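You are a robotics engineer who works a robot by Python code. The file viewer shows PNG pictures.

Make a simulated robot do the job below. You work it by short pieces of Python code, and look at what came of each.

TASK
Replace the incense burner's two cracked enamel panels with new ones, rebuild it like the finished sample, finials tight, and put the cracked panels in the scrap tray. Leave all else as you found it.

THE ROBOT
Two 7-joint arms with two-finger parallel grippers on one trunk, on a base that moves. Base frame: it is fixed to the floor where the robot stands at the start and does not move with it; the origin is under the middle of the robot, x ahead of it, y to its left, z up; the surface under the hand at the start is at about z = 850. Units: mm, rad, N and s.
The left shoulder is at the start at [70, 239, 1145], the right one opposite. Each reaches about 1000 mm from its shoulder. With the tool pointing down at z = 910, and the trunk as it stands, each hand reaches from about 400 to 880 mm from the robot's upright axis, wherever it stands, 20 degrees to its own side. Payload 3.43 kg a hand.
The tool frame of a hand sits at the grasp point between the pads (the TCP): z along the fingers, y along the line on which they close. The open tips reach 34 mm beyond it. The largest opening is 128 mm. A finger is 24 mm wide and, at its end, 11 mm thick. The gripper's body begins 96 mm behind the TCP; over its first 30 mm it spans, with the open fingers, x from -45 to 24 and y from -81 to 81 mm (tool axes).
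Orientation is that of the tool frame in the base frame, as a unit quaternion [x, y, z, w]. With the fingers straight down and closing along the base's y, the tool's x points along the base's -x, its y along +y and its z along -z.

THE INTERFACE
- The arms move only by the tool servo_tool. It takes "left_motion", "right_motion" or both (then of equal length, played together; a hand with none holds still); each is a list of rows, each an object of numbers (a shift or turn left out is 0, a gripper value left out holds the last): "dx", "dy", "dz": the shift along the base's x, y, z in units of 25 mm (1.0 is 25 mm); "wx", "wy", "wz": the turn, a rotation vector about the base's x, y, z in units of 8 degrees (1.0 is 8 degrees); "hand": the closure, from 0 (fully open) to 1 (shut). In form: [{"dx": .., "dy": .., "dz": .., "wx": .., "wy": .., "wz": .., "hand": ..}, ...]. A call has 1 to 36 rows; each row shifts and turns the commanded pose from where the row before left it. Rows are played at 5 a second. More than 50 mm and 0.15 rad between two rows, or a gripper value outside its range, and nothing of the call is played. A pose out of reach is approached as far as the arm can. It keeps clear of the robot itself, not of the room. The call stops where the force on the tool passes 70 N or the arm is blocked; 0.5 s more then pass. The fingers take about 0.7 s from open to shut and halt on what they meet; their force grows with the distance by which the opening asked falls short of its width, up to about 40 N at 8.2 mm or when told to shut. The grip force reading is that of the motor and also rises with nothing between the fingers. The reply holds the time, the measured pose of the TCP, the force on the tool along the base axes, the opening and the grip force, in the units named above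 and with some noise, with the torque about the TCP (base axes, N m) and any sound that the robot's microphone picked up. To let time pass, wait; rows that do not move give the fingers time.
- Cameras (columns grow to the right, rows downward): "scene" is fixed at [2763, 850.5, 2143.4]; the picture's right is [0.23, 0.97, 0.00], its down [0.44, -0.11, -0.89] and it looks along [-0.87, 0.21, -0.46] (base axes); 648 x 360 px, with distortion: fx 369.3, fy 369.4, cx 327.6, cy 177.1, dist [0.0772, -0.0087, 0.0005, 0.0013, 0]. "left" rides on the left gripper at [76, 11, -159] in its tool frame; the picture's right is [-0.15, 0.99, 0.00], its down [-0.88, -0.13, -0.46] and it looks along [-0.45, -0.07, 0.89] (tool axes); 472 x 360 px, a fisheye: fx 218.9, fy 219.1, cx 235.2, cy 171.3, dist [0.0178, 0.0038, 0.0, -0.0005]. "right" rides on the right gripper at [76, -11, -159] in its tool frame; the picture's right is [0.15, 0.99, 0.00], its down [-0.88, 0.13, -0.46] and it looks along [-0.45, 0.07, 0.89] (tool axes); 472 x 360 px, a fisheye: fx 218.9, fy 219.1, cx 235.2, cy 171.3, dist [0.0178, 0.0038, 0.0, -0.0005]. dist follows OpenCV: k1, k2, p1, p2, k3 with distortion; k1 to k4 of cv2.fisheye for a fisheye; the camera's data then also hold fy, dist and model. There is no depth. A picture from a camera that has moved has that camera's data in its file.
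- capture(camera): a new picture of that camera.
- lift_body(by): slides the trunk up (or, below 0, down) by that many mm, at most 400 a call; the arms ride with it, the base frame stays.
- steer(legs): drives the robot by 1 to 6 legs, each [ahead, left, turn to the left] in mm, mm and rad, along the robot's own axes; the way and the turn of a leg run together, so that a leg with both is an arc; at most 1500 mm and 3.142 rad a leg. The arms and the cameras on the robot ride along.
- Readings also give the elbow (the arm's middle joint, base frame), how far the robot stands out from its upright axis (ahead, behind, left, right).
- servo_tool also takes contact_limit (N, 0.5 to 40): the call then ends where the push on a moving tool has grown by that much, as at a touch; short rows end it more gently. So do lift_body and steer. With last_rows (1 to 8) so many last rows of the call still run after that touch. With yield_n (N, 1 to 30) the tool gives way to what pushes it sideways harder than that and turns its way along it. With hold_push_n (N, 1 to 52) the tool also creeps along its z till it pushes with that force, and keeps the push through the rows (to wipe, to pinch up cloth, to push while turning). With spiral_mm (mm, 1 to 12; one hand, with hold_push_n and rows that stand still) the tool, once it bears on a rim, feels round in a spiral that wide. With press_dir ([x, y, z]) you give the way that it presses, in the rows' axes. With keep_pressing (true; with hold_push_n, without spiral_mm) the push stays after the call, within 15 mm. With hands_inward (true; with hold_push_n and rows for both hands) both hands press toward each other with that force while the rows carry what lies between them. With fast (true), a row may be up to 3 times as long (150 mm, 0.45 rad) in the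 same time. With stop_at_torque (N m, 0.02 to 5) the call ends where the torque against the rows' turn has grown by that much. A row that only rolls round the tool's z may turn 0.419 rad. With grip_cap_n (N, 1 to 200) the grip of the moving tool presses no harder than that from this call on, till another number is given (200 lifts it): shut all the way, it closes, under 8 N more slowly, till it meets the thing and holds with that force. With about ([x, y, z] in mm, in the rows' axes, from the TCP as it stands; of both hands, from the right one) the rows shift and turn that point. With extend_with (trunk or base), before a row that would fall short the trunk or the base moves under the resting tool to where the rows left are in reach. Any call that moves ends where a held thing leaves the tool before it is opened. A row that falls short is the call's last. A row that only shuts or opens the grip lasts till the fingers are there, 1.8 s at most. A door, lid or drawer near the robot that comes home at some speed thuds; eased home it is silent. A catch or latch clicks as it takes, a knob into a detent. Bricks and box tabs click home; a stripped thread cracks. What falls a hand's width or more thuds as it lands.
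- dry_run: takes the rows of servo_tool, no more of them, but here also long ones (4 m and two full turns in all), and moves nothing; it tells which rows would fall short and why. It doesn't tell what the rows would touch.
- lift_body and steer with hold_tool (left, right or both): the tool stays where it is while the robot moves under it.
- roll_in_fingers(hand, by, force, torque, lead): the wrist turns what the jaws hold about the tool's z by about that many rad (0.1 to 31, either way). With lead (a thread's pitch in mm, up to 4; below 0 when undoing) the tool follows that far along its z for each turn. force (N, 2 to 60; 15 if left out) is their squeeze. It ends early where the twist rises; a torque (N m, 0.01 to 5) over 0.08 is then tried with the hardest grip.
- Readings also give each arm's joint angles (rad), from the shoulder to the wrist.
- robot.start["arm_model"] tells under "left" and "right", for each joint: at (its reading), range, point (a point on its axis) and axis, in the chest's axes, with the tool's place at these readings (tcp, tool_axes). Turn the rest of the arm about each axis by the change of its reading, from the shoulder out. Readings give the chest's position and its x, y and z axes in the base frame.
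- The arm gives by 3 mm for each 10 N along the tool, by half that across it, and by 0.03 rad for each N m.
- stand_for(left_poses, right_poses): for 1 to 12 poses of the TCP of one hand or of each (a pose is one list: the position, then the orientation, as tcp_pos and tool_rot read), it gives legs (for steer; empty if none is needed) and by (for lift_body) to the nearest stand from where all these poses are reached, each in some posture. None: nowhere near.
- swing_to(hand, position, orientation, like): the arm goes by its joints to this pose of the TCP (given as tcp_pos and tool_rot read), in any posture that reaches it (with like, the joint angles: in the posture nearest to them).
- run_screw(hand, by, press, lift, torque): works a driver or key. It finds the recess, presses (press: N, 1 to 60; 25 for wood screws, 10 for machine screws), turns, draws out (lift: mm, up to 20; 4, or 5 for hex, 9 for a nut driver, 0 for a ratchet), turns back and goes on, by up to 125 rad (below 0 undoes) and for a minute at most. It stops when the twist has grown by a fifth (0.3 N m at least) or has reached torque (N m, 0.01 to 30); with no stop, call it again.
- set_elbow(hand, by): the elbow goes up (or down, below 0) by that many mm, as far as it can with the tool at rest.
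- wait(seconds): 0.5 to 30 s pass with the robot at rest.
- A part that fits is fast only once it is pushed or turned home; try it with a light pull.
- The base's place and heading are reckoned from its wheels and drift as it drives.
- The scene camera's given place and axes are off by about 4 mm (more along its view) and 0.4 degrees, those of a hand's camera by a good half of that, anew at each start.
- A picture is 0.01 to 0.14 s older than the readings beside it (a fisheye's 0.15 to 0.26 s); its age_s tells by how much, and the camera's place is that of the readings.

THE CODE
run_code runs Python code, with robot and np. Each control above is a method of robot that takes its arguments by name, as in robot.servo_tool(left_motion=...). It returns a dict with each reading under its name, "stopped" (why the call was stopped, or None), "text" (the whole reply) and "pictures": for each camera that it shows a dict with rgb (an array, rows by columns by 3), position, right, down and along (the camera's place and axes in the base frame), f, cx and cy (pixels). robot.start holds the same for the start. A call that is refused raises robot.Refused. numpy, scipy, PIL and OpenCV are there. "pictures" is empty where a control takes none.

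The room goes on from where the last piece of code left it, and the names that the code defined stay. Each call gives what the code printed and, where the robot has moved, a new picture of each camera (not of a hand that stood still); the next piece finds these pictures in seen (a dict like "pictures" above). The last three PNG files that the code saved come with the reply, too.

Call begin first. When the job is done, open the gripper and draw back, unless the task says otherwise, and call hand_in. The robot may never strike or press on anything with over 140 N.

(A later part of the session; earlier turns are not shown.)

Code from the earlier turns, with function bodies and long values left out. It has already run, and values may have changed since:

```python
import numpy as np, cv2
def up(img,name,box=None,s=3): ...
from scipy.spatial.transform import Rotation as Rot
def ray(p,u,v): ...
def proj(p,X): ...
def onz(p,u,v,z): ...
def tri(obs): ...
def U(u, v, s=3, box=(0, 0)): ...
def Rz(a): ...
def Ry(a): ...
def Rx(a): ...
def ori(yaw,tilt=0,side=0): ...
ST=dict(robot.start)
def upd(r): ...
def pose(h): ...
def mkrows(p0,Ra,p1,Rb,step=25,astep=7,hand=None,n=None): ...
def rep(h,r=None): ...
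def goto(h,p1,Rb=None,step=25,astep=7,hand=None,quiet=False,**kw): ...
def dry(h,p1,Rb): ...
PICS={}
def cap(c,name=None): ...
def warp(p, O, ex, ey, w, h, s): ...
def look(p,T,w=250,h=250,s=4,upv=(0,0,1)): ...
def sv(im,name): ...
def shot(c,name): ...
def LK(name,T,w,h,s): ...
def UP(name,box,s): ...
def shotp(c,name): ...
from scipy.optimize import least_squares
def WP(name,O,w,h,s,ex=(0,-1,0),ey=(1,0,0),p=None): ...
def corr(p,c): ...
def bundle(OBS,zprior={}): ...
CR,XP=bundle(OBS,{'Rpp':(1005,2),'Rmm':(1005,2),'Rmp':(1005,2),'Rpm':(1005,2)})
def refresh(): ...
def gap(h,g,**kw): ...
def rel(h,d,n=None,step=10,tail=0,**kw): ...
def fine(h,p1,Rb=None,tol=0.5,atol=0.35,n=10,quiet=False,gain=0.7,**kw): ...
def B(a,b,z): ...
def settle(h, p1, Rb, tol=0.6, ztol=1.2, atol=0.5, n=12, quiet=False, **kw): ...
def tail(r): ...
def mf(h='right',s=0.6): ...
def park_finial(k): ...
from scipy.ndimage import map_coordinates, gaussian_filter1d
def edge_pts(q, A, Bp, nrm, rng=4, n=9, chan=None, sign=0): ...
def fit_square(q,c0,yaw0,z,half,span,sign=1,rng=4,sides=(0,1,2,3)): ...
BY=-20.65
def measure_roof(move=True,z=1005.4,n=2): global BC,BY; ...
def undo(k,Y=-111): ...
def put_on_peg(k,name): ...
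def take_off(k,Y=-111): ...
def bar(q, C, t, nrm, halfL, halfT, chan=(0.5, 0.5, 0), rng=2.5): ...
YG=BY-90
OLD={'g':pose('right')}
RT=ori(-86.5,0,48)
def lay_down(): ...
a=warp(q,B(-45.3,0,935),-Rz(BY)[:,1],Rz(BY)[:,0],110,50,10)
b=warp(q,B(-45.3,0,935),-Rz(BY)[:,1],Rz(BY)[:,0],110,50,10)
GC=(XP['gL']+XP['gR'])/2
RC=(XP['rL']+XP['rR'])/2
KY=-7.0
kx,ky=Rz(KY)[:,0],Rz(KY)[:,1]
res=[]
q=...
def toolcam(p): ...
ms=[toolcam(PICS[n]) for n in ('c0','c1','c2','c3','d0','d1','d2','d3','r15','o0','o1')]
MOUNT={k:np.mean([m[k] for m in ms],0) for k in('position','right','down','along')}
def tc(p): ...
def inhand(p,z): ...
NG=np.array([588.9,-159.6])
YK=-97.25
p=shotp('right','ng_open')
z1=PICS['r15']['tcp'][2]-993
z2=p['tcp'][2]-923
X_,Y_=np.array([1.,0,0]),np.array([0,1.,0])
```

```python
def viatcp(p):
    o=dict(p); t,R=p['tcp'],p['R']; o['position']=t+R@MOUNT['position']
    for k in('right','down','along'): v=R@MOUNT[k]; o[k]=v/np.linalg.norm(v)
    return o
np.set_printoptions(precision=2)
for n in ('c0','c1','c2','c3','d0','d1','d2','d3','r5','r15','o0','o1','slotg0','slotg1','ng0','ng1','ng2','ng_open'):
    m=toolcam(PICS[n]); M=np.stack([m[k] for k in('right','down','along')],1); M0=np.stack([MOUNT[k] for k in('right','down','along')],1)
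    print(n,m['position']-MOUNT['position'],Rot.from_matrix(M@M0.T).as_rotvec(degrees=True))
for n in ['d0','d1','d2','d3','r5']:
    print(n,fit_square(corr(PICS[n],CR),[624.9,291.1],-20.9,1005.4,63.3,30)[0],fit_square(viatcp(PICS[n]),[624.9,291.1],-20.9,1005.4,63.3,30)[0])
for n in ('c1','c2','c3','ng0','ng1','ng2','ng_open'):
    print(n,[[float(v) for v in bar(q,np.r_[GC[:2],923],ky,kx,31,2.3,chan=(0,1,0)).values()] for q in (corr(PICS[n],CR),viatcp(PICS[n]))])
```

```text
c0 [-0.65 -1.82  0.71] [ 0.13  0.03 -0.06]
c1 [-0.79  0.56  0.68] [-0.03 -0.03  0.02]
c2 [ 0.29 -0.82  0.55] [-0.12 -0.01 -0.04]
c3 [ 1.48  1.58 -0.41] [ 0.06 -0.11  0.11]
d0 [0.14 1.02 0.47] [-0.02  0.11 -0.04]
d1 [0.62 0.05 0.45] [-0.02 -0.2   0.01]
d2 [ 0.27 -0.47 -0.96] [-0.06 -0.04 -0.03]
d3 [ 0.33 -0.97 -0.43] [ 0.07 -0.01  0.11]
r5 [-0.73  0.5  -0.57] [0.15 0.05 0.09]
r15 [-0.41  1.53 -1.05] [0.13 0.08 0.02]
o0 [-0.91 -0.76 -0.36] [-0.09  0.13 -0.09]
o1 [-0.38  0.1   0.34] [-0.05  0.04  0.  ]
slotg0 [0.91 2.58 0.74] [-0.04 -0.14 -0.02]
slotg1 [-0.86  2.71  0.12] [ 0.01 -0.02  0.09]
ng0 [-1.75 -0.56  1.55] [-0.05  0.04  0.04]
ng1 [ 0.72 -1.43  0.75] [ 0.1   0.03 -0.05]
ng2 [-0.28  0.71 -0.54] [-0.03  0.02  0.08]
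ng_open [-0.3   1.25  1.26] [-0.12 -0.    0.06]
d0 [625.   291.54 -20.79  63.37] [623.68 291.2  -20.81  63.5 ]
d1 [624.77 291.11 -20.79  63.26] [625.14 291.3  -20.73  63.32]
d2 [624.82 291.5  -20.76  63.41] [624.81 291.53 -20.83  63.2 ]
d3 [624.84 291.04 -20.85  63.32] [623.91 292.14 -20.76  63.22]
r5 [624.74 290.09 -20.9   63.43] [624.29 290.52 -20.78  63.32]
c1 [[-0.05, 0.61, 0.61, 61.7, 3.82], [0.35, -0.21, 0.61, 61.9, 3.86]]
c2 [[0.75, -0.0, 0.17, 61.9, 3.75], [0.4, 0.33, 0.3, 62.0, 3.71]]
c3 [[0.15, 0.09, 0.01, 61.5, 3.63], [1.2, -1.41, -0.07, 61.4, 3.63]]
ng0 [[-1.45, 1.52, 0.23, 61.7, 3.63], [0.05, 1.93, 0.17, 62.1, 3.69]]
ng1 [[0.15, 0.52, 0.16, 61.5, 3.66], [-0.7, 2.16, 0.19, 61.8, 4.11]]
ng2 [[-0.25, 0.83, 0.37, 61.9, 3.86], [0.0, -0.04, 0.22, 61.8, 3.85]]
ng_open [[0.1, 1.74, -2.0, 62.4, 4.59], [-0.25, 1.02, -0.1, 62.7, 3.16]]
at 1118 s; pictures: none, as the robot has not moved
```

```python
def patch(p): 
    im=warp(tc(p),[10,0,75],[1,0,0],[0,-1,0],110,260,3)  # plane of the rack's plate
    return cv2.cvtColor(im,cv2.COLOR_RGB2GRAY).astype(np.float32)
p0=shotp('right','t0'); A=patch(p0)
mask=(A>110).astype(np.uint8); mask=cv2.erode(mask,np.ones((15,15),np.uint8))
cum=np.zeros(3); log=[]
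for d in [(1,0,0),(1,0,0),(-1,0,0),(-1,0,0),(0,1,0),(0,1,0),(0,-1,0),(0,-1,0),(0.3,0,0),(-0.3,0,0),(0,0.3,0),(0,-0.3,0)]:
    upd(robot.servo_tool(right_motion=[dict(dx=d[0]/25,dy=d[1]/25,dz=d[2]/25)])); cum+=d
    p=shotp('right','t1'); Bm=patch(p); W=np.eye(2,3,dtype=np.float32)
    cc,W=cv2.findTransformECC(A,Bm,W,cv2.MOTION_TRANSLATION,(3,100,1e-5),mask,3)
    true=p0['R']@np.array([-W[0,2]/3,-W[1,2]/3,0])
    X=np.r_[NG,856]
    viaT=(p['tcp']+p['R']@[0,0,75])-(p0['tcp']+p0['R']@[0,0,75])
    def camp(p): M=np.stack([p[k] for k in('right','down','along')],1); return p['position'],M
    c0_,M0_=camp(p0); c1_,M1_=camp(p); viaC=c1_+M1_@M0_.T@(X-c0_)-X
    print('cmd',cum[:2],'seen',true[:2],'tcp',viaT[:2],'cam',viaC[:2]); log.append(np.r_[cum[:2],true[:2],viaT[:2],viaC[:2]])
L=np.array(log); print([np.std(L[:,i:i+2]-L[:,2:4],0) for i in (0,4,6)])
```

```text
cmd [1. 0.] seen [1.06 0.15] tcp [1.5 0.5] cam [ 0.63 -0.5 ]
cmd [2. 0.] seen [2.26 0.39] tcp [2.4 0.6] cam [ 2.41 -0.35]
cmd [1. 0.] seen [ 1.12 -0.03] tcp [2.  0.6] cam [ 1.85 -0.21]
cmd [0. 0.] seen [0.08 0.31] tcp [1.5 0.1] cam [-0.14  1.03]
cmd [0. 1.] seen [0.13 0.3 ] tcp [1.5 0.1] cam [-0.04  1.03]
cmd [0. 2.] seen [0.27 1.57] tcp [2.2 2. ] cam [-0.17  0.88]
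cmd [0. 1.] seen [0.15 0.8 ] tcp [0.  0.5] cam [0.17 0.95]
cmd [0. 0.] seen [-0.01  0.01] tcp [ 0.9 -0.9] cam [-0.65 -0.17]
cmd [0.3 0. ] seen [1.12 0.16] tcp [1.3 0. ] cam [-0.32  0.75]
cmd [0. 0.] seen [1.09 0.1 ] tcp [ 1.3 -0.1] cam [-0.39  0.75]
cmd [0.  0.3] seen [1.08 0.11] tcp [ 1.3 -0.1] cam [-0.41  0.75]
cmd [0. 0.] seen [1.1 0.1] tcp [ 1.3 -0.1] cam [-0.39  0.75]
[array([0.43, 0.3 ]), array([0.62, 0.39]), array([0.72, 0.57])]
at 1131 s; pictures: scene
```

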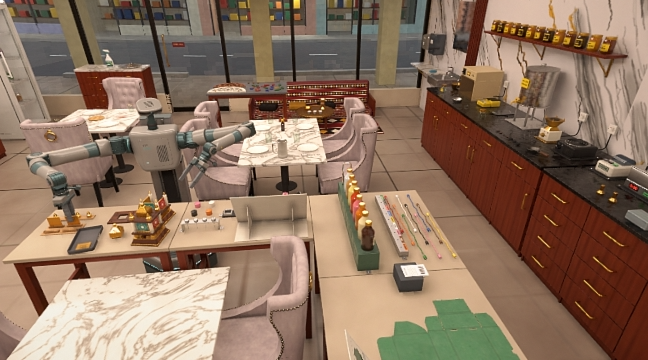

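```python
upd(robot.servo_tool(right_motion=[{'hand':1-9/128},{},{}],grip_cap_n=20)); 
upd(robot.servo_tool(right_motion=[{'hand':1.0},{},{},{}],grip_cap_n=20,yield_n=1.5)); rep('right'); print(mf())
NEW={'g':pose('right')}; p=shotp('right','newg_in')
rel('right',[0,0,18],step=1.5,contact_limit=6,yield_n=1.5); print(mf())
if not ST['stopped']:
    rel('right',[0,0,70],step=10)
    goto('right',[590,100,1115],ori(-105),quiet=True)
    goto('right',np.r_[OLD['g'][0][:2],1112],ori(YG))
    p=shotp('right','newg_held')
    sv(np.vstack([inhand(PICS['oldg_in'],8),inhand(PICS['oldg_held'],8),inhand(p,8),inhand(PICS['newg_in'],8)]),'a.png')
```

```text
right p [ 589.2 -159.6  933.2] yaw -97.3 z [0.0, 0.0, -1.0] F [-0.2, 0.0, 0.6] T [0.04, -0.01, -0.02] gap 4.2 gf 21.1 t 1134.3 | stop: None
[0.21 0.17 0.13]
right p [ 589.1 -160.   948.4] yaw -97.3 z [0.0, 0.0, -1.0] F [-1.2, 0.2, -0.5] T [-0.04, 0.02, 0.01] gap 4.2 gf 21.2 t 1138.3 | stop: None
[-0.21  0.46 -0.55]
right p [ 589.6 -160.7 1019. ] yaw -97.3 z [-0.003, 0.0, -1.0] F [-0.4, -1.1, -0.9] T [0.01, 0.01, -0.01] gap 4.2 gf 20.8 t 1140.8 | stop: None
right p [ 582.9  303.5 1108.7] yaw -110.6 z [0.005, -0.004, -1.0] F [0.2, 0.5, 0.0] T [0.01, -0.02, -0.06] gap 4.2 gf 20.2 t 1146.6 | stop: None
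at 1147 s; pictures: scene, right, a.png
```

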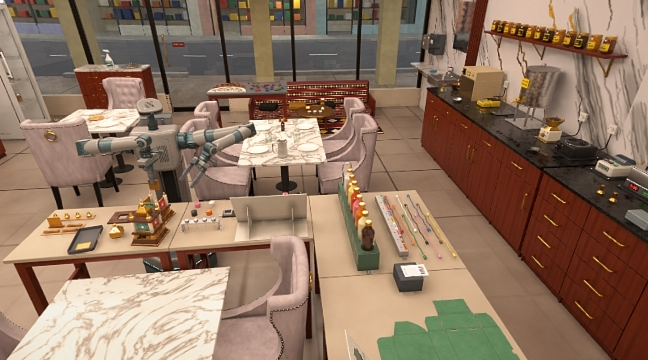

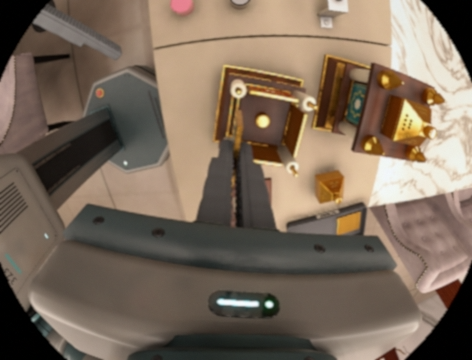

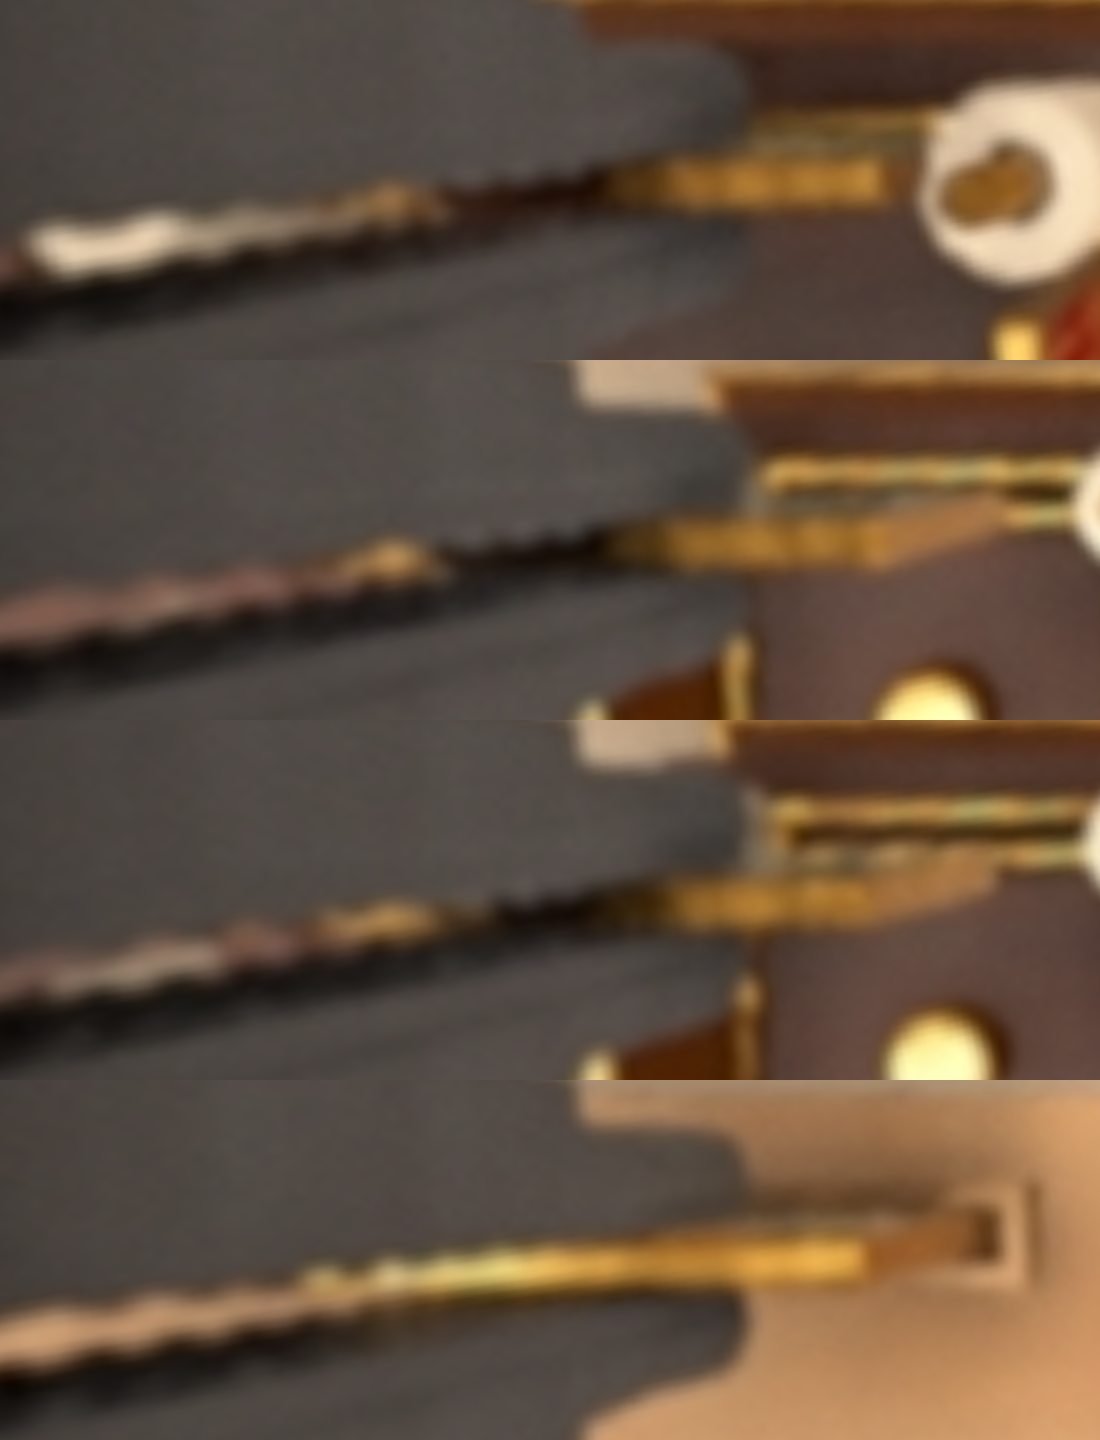

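```python
def mv(d,step=3,w=(0,0,0),tail=1,quiet=False,h='right',**kw):
    d=np.asarray(d,float); w=np.asarray(w,float); n=int(max(1,np.ceil(np.linalg.norm(d)/step),np.ceil(np.linalg.norm(w)/6)))
    rows=[dict(dx=d[0]/n/25,dy=d[1]/n/25,dz=d[2]/n/25,wx=w[0]/n/8,wy=w[1]/n/8,wz=w[2]/n/8)]*n+[{}]*tail
    r=upd(robot.servo_tool(**{h+'_motion':rows},**kw))
    if not quiet: rep(h)
    return r
def plane(p,zt,c=(0,45),w=150,h=150,s=4): return warp(tc(p),[c[0],c[1],zt],[1,0,0],[0,-1,0],w,h,s)
def align(pa,za,pb,zb,c=(0,45),w=150,h=150,s=4,boxes=None):
    # where the scene of picture b lies against that of a, in tool axes (mm at the tool's axis), with turn and scale
    A=cv2.cvtColor(plane(pa,za,c,w,h,s),cv2.COLOR_RGB2GRAY).astype(np.float32); Bm=cv2.cvtColor(plane(pb,zb,c,w,h,s),cv2.COLOR_RGB2GRAY).astype(np.float32)
    M=np.zeros(A.shape,bool)
    for x0,x1,y0,y1 in boxes: M[int((y0-c[1]+h/2)*s):int((y1-c[1]+h/2)*s),int((x0-c[0]+w/2)*s):int((x1-c[0]+w/2)*s)]=True
    vv,uu=np.nonzero(M); vv=vv[::2];uu=uu[::2]
    x=(uu+.5)/s-w/2+c[0]; y=(vv+.5)/s-h/2+c[1]; cam=MOUNT['position']; par=np.zeros(4)
    for sg in (10,5,2):
        Ag=cv2.GaussianBlur(A,(0,0),sg); Bg=cv2.GaussianBlur(Bm,(0,0),sg); a=Ag[vv,uu]; a=(a-a.mean())/a.std()
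        def res(t):
            th=np.radians(t[2]); X=np.cos(th)*x-np.sin(th)*y+t[0]; Y=np.sin(th)*x+np.cos(th)*y+t[1]
            k=(zb-cam[2])/(zb+t[3]-cam[2]); X=cam[0]+(X-cam[0])*k; Y=cam[1]+(Y-cam[1])*k
            b=map_coordinates(Bg,[(Y-c[1]+h/2)*s-.5,(X-c[0]+w/2)*s-.5],order=1,mode='nearest')
            return np.r_[(b-b.mean())/b.std()-a,t[3]*0.3]
        r=least_squares(res,par,diff_step=None,x_scale=[1,1,1,2],loss='soft_l1',f_scale=0.3,jac='3-point'); par=r.x
    return par,np.sqrt(np.mean(r.fun**2))
BOX=[(-55,70,22,115),(50,70,-25,22)]
for a,b in (('oldg_held','newg_held'),):
    print(align(PICS[a],1112-934,PICS[b],1112-934,boxes=BOX))
sv(np.hstack([plane(PICS['oldg_in'],67.5),plane(PICS['oldg_up'],88),plane(PICS['newg_held'],176)]),'a.png')
```

```text
(array([ 2.28, -4.23, -0.3 , -1.42]), np.float64(0.16690199033268674))
at 1147 s; pictures: a.png
```

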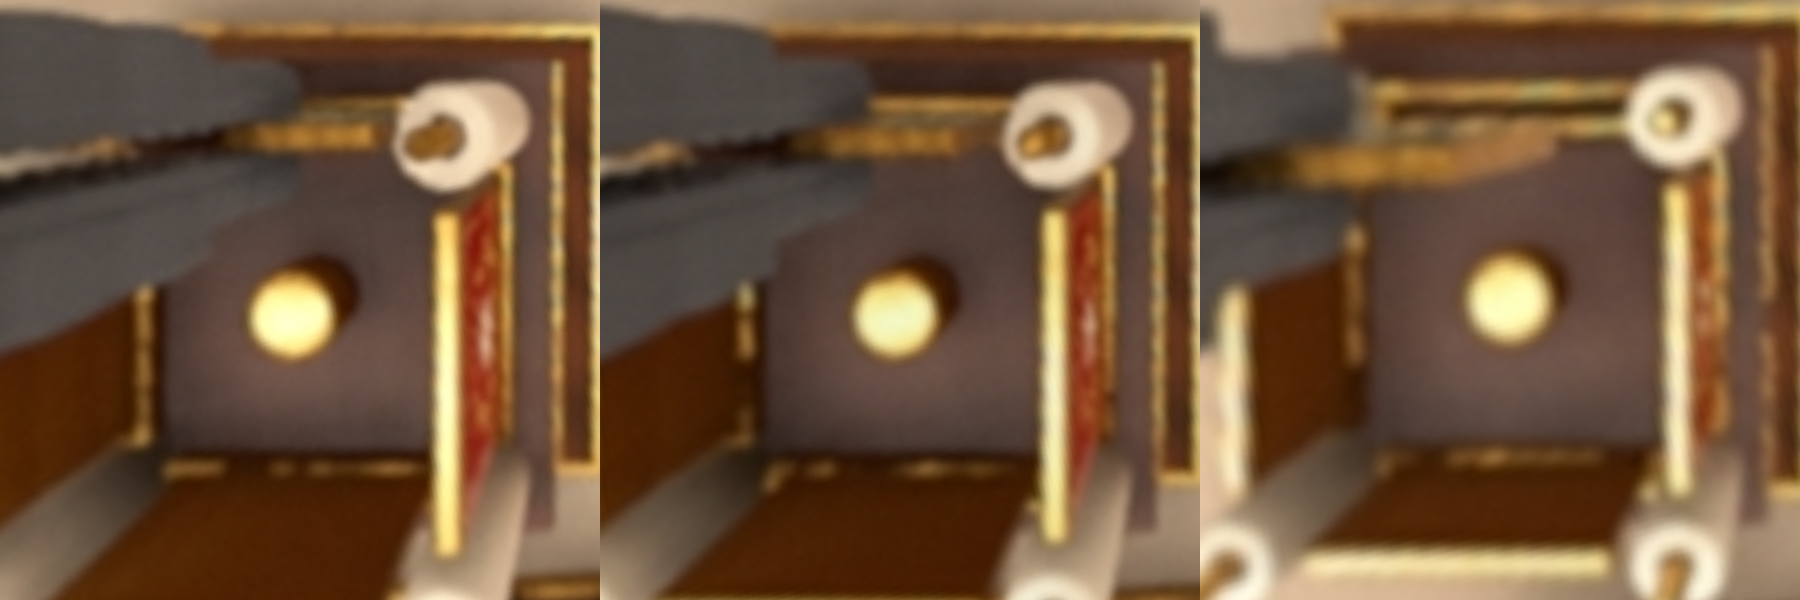

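```python
def vservo(ref,zr,boxes,off=(0,0),tol=0.35,n=6,dzuse=True,c=(0,45),w=150,h=150,name='vs'):
    for i in range(n):
        p=shotp('right',name); t,e=align(PICS[ref],zr,p,zr,c,w,h,boxes=boxes)
        d=np.array([t[0]+off[0],t[1]+off[1],t[3] if dzuse and abs(t[3])>1 else 0]); print('err',d,'turn %.2f dz %.1f fit %.2f'%(t[2],t[3],e),ST['right_tcp_pos'])
        if e>0.5 or np.linalg.norm(d)>9: print('bad fit'); return False
        if np.hypot(d[0],d[1])<tol and abs(t[2])<0.25: return True
        mv(p['R']@d*0.9,w=(0,0,-t[2]*0.9 if abs(t[2])>0.12 else 0),quiet=True)
    return False
vservo('oldg_held',178,BOX,off=(1.3,0),tol=0.8)
mv([0,0,-89],step=4,contact_limit=3)
if not ST['stopped']: print(vservo('oldg_up',88,BOX,off=(1.3,0)))
p=shotp('left','l23'); sv(look(p,B(0,0,970),200,160,5),'a.png')
```

```text
err [ 3.84 -4.28 -1.32] turn -0.33 dz -1.3 fit 0.13 [583.0, 303.5, 1108.6]
err [-0.21 -0.28 -1.96] turn -0.16 dz -2.0 fit 0.16 [581.0, 309.4, 1110.8]
right p [ 579.   308.7 1021.3] yaw -110.6 z [0.006, -0.005, -1.0] F [-0.1, 1.4, -0.8] T [0.0, -0.02, 0.0] gap 4.2 gf 20.9 t 1154.4 | stop: None
err [-0.88  0.71 -3.17] turn 0.19 dz -3.2 fit 0.24 [579.1, 308.5, 1021.2]
err [-0.38  0.06  1.24] turn 0.04 dz 1.2 fit 0.18 [580.4, 308.1, 1025.1]
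err [0.28 0.26 0.  ] turn -0.04 dz 0.1 fit 0.15 [579.6, 307.9, 1023.7]
err [0.2  0.32 0.  ] turn -0.05 dz 0.3 fit 0.15 [579.6, 307.9, 1023.7]
err [0.21 0.31 0.  ] turn -0.06 dz 0.3 fit 0.15 [579.6, 307.9, 1023.7]
err [-0.11 -0.52  0.  ] turn 0.08 dz -0.1 fit 0.19 [581.6, 306.5, 1023.4]
False
at 1162 s; pictures: scene, right, a.png
```

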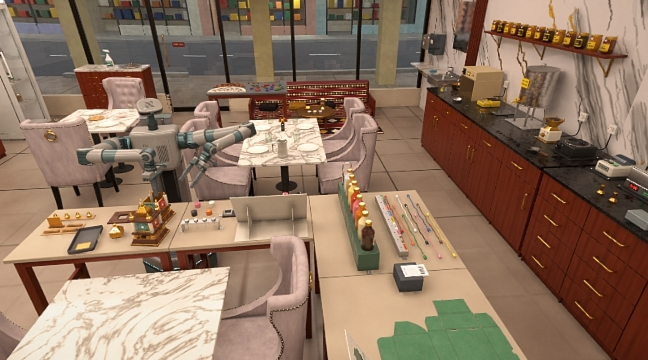

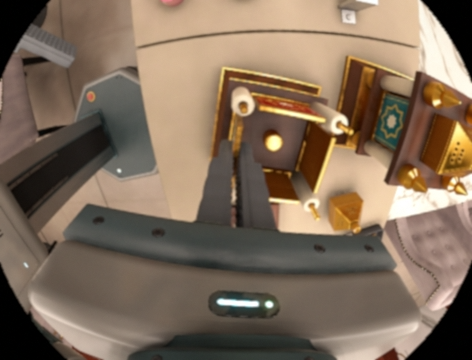

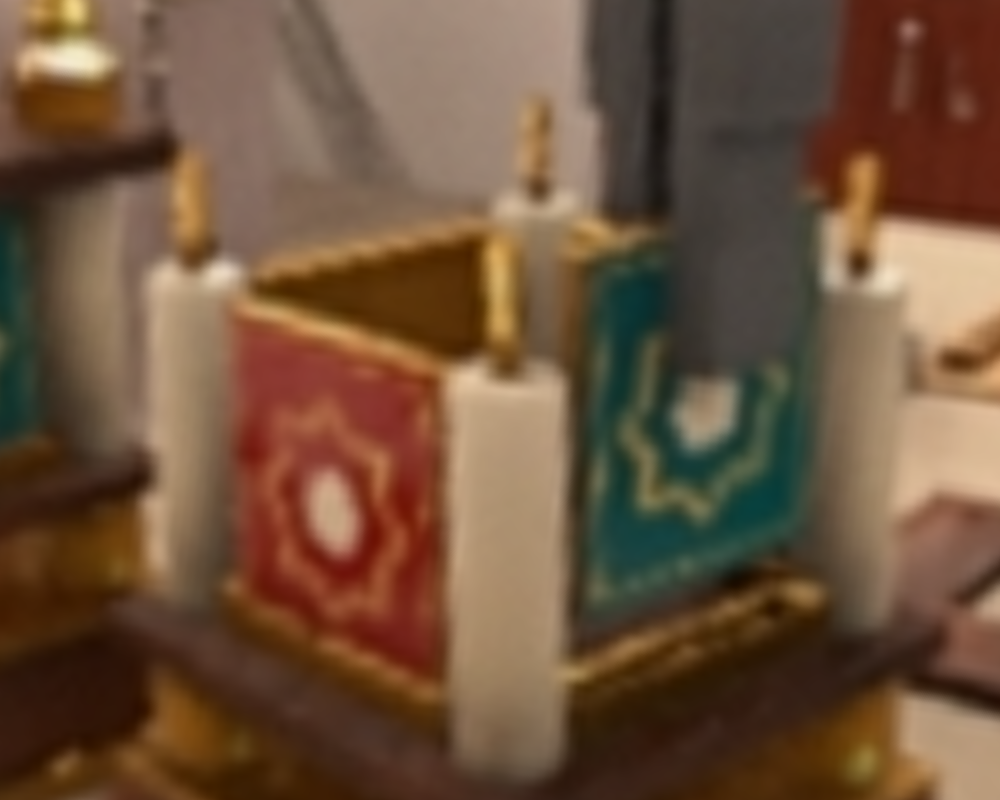

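```python
mv(pose('right')[1]@[0,-0.25,0]+[0,0,-26],step=1,contact_limit=4,yield_n=1,tail=0); print(mf())
p=shotp('left','l24'); sv(look(p,B(0,0,970),200,160,5),'a.png')
p=shotp('right','newg_set'); print(align(PICS['oldg_in'],67.5,p,67.5,boxes=BOX))
```

```text
right p [ 581.4  307.8 1001.7] yaw -110.6 z [0.006, -0.005, -1.0] F [0.1, -0.6, 2.1] T [-0.01, -0.06, -0.03] gap 4.2 gf 20.8 t 1167.4 | stop: stopped in row 26 (right hand): the force on the tool changed by as much as was asked; the commanded pose now lies on the row's line, as far along as the tool got
[ 0.41 -0.84  0.25]
(array([-1.58, -0.13,  0.01, -0.72]), np.float64(0.1808692427420831))
at 1169 s; pictures: scene, right, a.png
```

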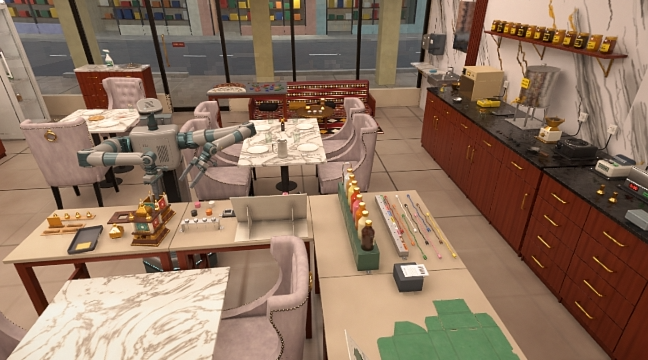

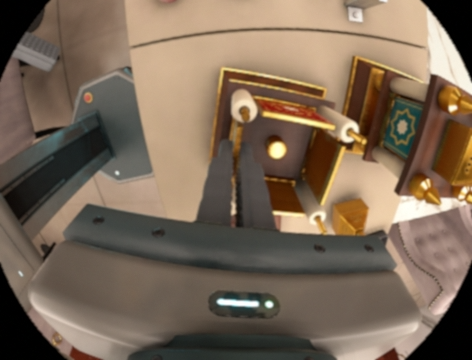

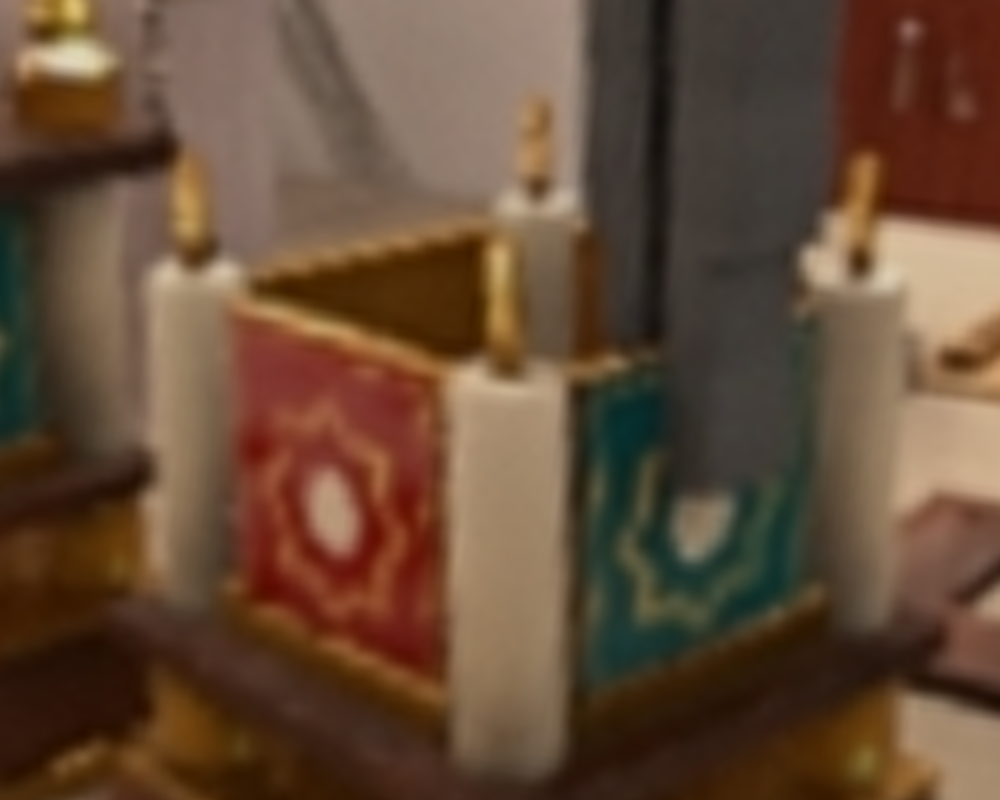

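```python
gap('right',26)
mv([0,0,40],step=4,contact_limit=5); mv([0,0,35],step=10)
goto('right',B(0,-45.3,1075),ori(BY))
goto('right',B(0,-45.3,1036),ori(BY),step=8,contact_limit=5)
goto('right',B(0,-45.3,1002),ori(BY),step=4,contact_limit=4)
def panel_in_tool(p,z):
    b_=bar(tc(p),[0,0,z],X_,Y_,31,2.2,chan=(0.5,1,-1),rng=4); return {k:float(v) for k,v in b_.items()}
p=shotp('right','oldr_open'); print(panel_in_tool(p,p['tcp'][2]-993))
sv(inhand(p,p['tcp'][2]-993),'a.png')
```

```text
right p [ 581.2  308.3 1001.7] yaw -110.6 z [0.006, -0.005, -1.0] F [-0.4, 0.1, -0.5] T [0.02, 0.01, 0.03] gap 26.4 gf 0.2 t 1170.1 | stop: None
right p [ 580.3  309.7 1041.5] yaw -110.6 z [0.006, -0.005, -1.0] F [-0.3, 0.3, -0.3] T [-0.01, -0.01, 0.0] gap 26.4 gf 0.0 t 1172.6 | stop: None
right p [ 581.6  308.9 1076.5] yaw -110.6 z [0.006, -0.005, -1.0] F [-0.5, -0.5, 0.1] T [-0.01, 0.03, -0.03] gap 26.4 gf 0.1 t 1173.8 | stop: None
right p [ 607.3  247.1 1073.3] yaw -20.3 z [-0.006, 0.003, -1.0] F [-1.2, -0.6, -0.3] T [0.02, 0.02, 0.02] gap 26.4 gf 0.1 t 1177.2 | stop: None
right p [ 610.9  247.7 1038.6] yaw -20.3 z [0.002, 0.002, -1.0] F [0.3, -0.3, -0.5] T [-0.02, 0.0, 0.0] gap 26.4 gf 0.1 t 1179.2 | stop: None
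right p [ 609.   248.4 1000.4] yaw -20.8 z [0.001, -0.004, -1.0] F [0.0, 0.4, 0.2] T [-0.01, -0.04, -0.06] gap 26.4 gf 0.2 t 1181.8 | stop: None
{'along': 0.7, 'across': -0.88, 'ang': -4.4, 'L': 63.8, 'T': 7.04}
at 1182 s; pictures: scene, right, a.png
```

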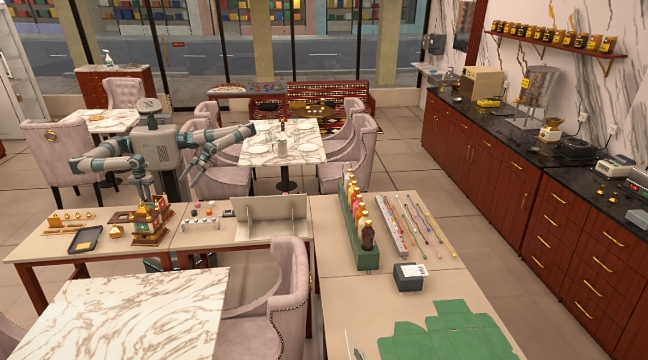

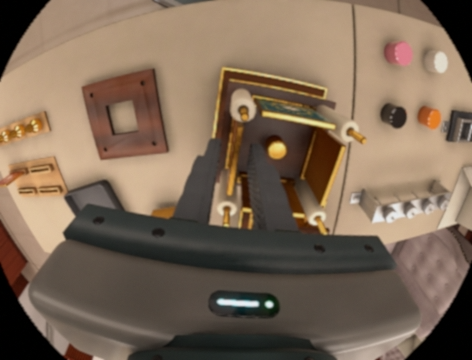

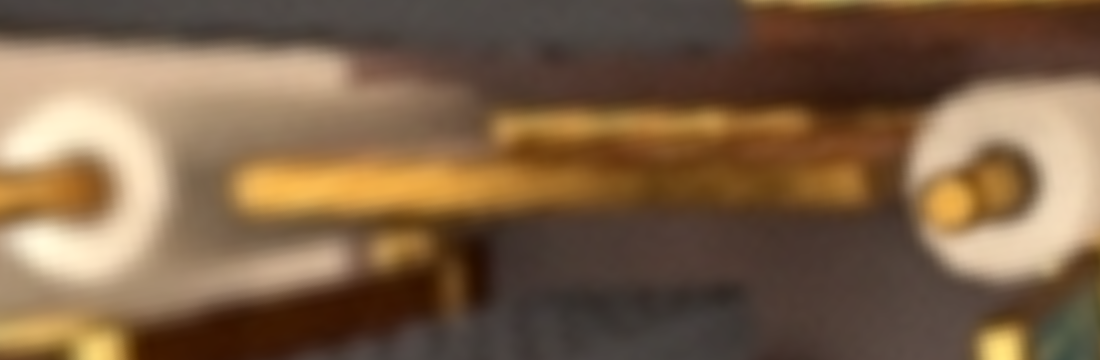

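```python
upd(robot.servo_tool(right_motion=[{'hand':1-9/128},{},{}],grip_cap_n=20)); 
upd(robot.servo_tool(right_motion=[{'hand':1.0},{},{},{}],grip_cap_n=20,yield_n=1.5)); rep('right'); print(mf())
OLD['r']=pose('right'); p=shotp('right','oldr_in')
mv([0,0,4],step=1,contact_limit=6); print(mf())
mv([0,0,16],step=1.5,contact_limit=6,yield_n=1.5); print(mf())
p=shotp('right','oldr_up')
if not ST['stopped']:
    mv([0,0,90],step=6,contact_limit=6)
    p=shotp('right','oldr_held')
    sv(np.hstack([plane(PICS['oldr_in'],67.5),plane(PICS['oldr_up'],87.5),plane(PICS['oldr_held'],177.5)]),'a.png')
    goto('right',[620,100,1115],ori(-50),quiet=True)
    goto('right',[700,-48,1060],ori(-86.5,0,20),quiet=True)
    goto('right',[716,-48,945],RT,step=10,contact_limit=5)
p=cap('scene','s1'); up(p['rgb'],'b.png',(20,150,200,280),6)
```

```text
right p [ 609.4  248.5 1000.5] yaw -20.7 z [-0.001, -0.004, -1.0] F [-0.1, 0.7, 0.2] T [-0.05, -0.02, -0.04] gap 4.3 gf 20.8 t 1185.3 | stop: None
[ 0.12 -0.07  0.14]
right p [ 609.   249.4 1004.9] yaw -21.0 z [-0.004, 0.001, -1.0] F [0.1, 0.5, -1.5] T [0.11, -0.06, -0.05] gap 4.3 gf 20.6 t 1187.7 | stop: None
[ 0.44  0.93 -0.7 ]
right p [ 606.4  248.2 1022.1] yaw -20.9 z [-0.005, -0.003, -1.0] F [-0.3, -0.3, -0.9] T [-0.03, 0.02, -0.03] gap 4.3 gf 21.6 t 1190.9 | stop: None
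[ 0.29 -0.01 -0.74]
right p [ 607.3  249.  1111.3] yaw -20.9 z [-0.004, -0.001, -1.0] F [0.8, 0.7, -0.8] T [0.02, 0.02, 0.02] gap 4.3 gf 21.2 t 1196.2 | stop: None
right p [716.2 -46.  943.2] yaw -86.9 z [0.739, 0.039, -0.672] F [0.8, 0.1, -1.2] T [0.0, -0.01, 0.03] gap 4.3 gf 21.4 t 1206.3 | stop: None
at 1206 s; pictures: scene, right, a.png, b.png
```

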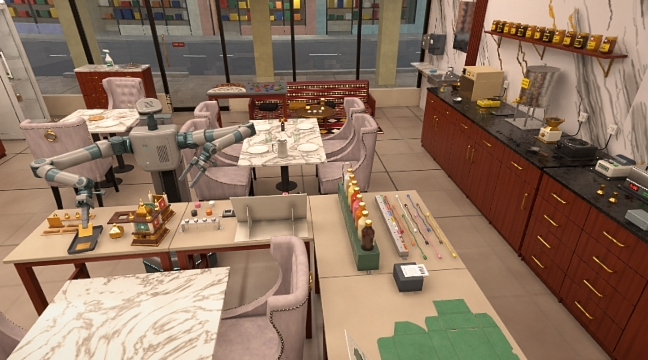

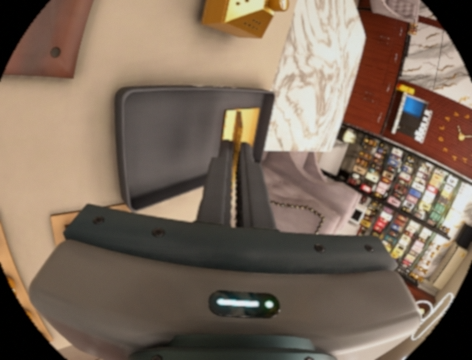

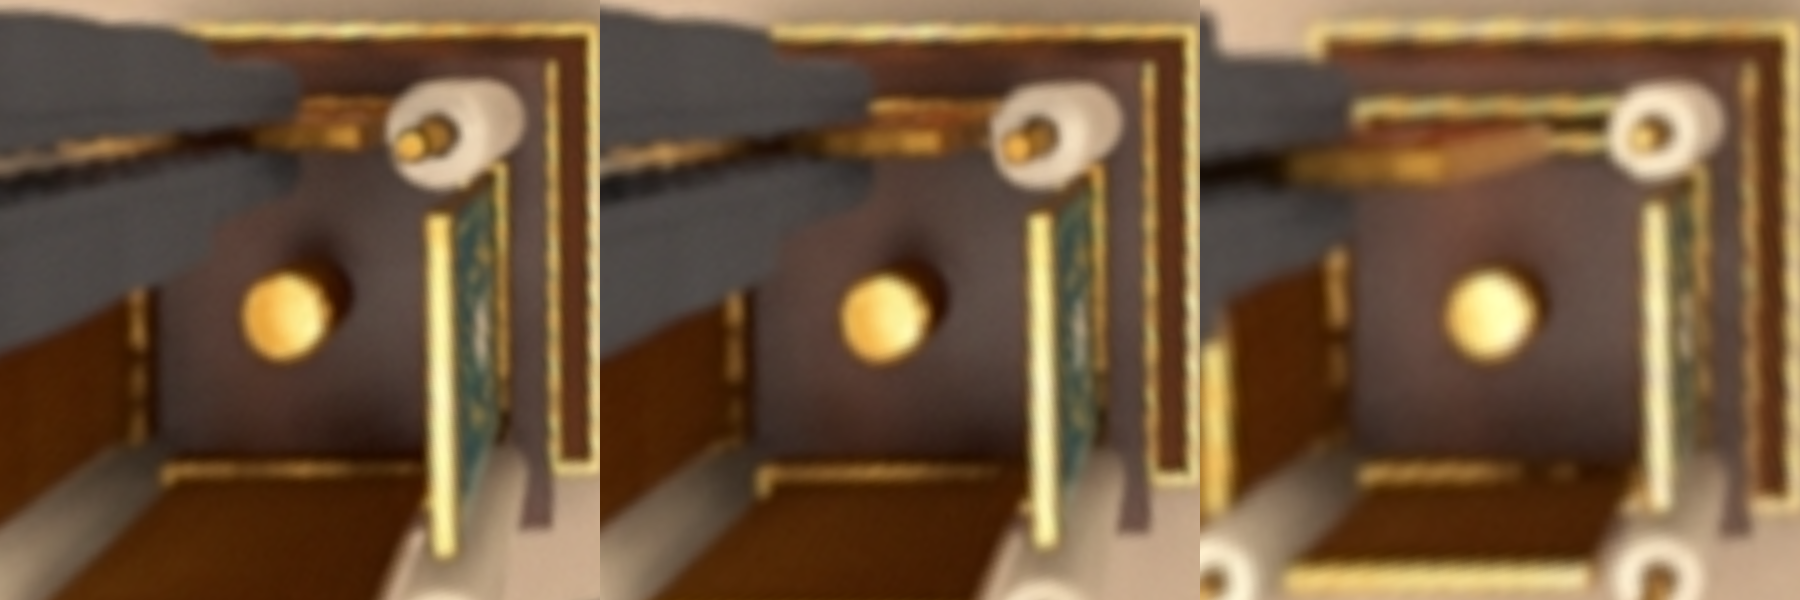

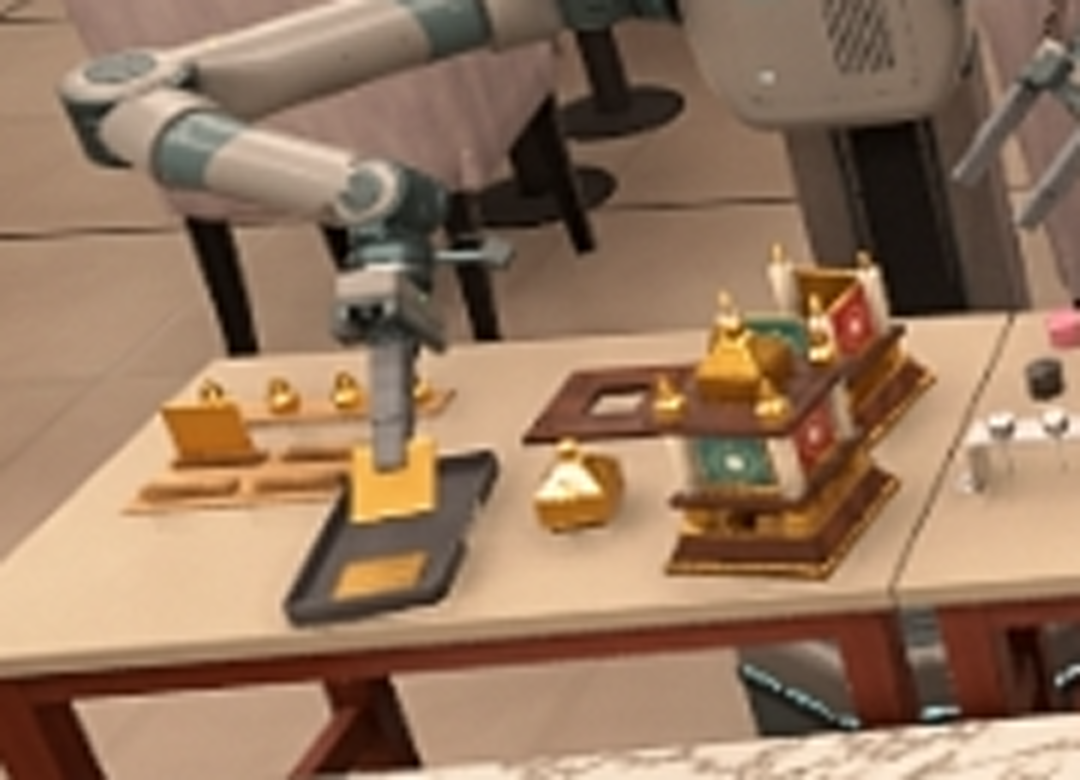

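```python
mv([0,-3,-44],step=1.5,contact_limit=2.5,tail=0); print(mf())
if pose('right')[0][2]<912:
    upd(robot.servo_tool(right_motion=[{'hand':1-g/128} for g in (8,12,16,20,25,30,35,38)]+[{}])); rep('right')
    mv([-30,-2,1],step=3,contact_limit=4)
    mv([-22,-1,18],step=3,contact_limit=4)
    mv([0,0,45],step=8,contact_limit=5)
    goto('right',[720,-53,1015],ori(-86.5,0,10),hand=1-60/128)
    p=shotp('right','r18'); sv(warp(corr(p,CR),[763,-54,856],[0,-1,0],[1,0,0],200,280,3),'a.png')
```

```text
right p [715.3 -49.5 906.6] yaw -86.9 z [0.741, 0.039, -0.67] F [0.4, -0.7, 1.0] T [0.03, -0.09, -0.03] gap 4.3 gf 20.9 t 1212.3 | stop: stopped in row 28 (right hand): the force on the tool changed by as much as was asked; the commanded pose now lies on the row's line, as far along as the tool got
[ 0.11 -0.68  0.7 ]
right p [715.7 -49.3 906.9] yaw -86.8 z [0.739, 0.039, -0.673] F [0.1, -0.4, -0.7] T [-0.02, 0.02, -0.01] gap 38.1 gf 0.1 t 1214.9 | stop: None
right p [686.4 -52.8 907.5] yaw -86.8 z [0.739, 0.039, -0.673] F [-1.0, 0.8, 0.7] T [-0.01, 0.01, 0.03] gap 38.0 gf 0.0 t 1217.6 | stop: None
right p [664.9 -52.1 925.8] yaw -86.8 z [0.739, 0.039, -0.673] F [-0.8, 0.9, 0.1] T [-0.02, -0.03, 0.0] gap 38.0 gf 0.0 t 1220.0 | stop: None
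right p [663.7 -52.5 970.2] yaw -86.8 z [0.739, 0.039, -0.673] F [0.0, -1.2, -0.3] T [-0.03, 0.06, -0.02] gap 38.0 gf 0.0 t 1222.3 | stop: None
right p [ 719.9  -53.1 1016.7] yaw -86.4 z [0.176, 0.015, -0.984] F [0.3, -0.7, -0.3] T [-0.01, -0.02, 0.04] gap 60.1 gf 0.1 t 1224.0 | stop: None
at 1225 s; pictures: scene, right, a.png
```

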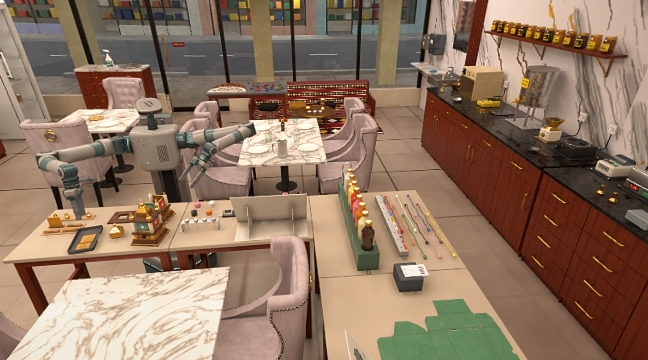

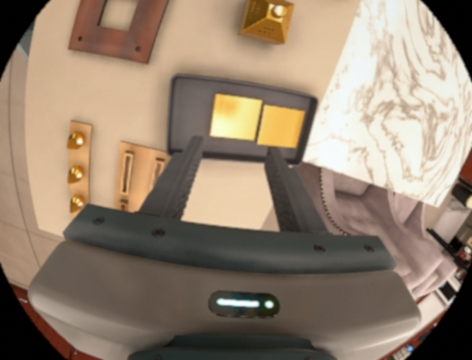

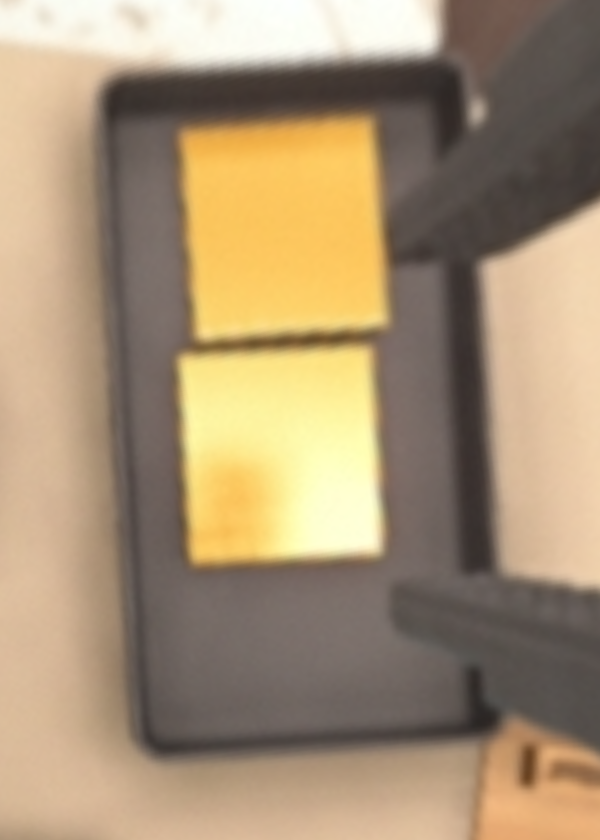

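```python
NR=np.array([577.0,-253.0])
goto('right',np.r_[NR,1000],ori(YK),hand=1-26/128,quiet=True)
goto('right',np.r_[NR,970],ori(YK),step=10,quiet=True)
goto('right',np.r_[NR,931.5],ori(YK),step=4,contact_limit=4)
p=shotp('right','nr_open')
sv(np.vstack([inhand(PICS['oldr_open'],8),inhand(PICS['oldr_in'],8),inhand(PICS['ng_open'],8),inhand(p,8)]),'a.png')
```

```text
right p [ 576.7 -252.1  932.6] yaw -97.1 z [-0.002, -0.004, -1.0] F [0.5, 0.6, -0.3] T [0.01, -0.05, 0.02] gap 25.9 gf 0.1 t 1231.4 | stop: None
at 1232 s; pictures: scene, right, a.png
```

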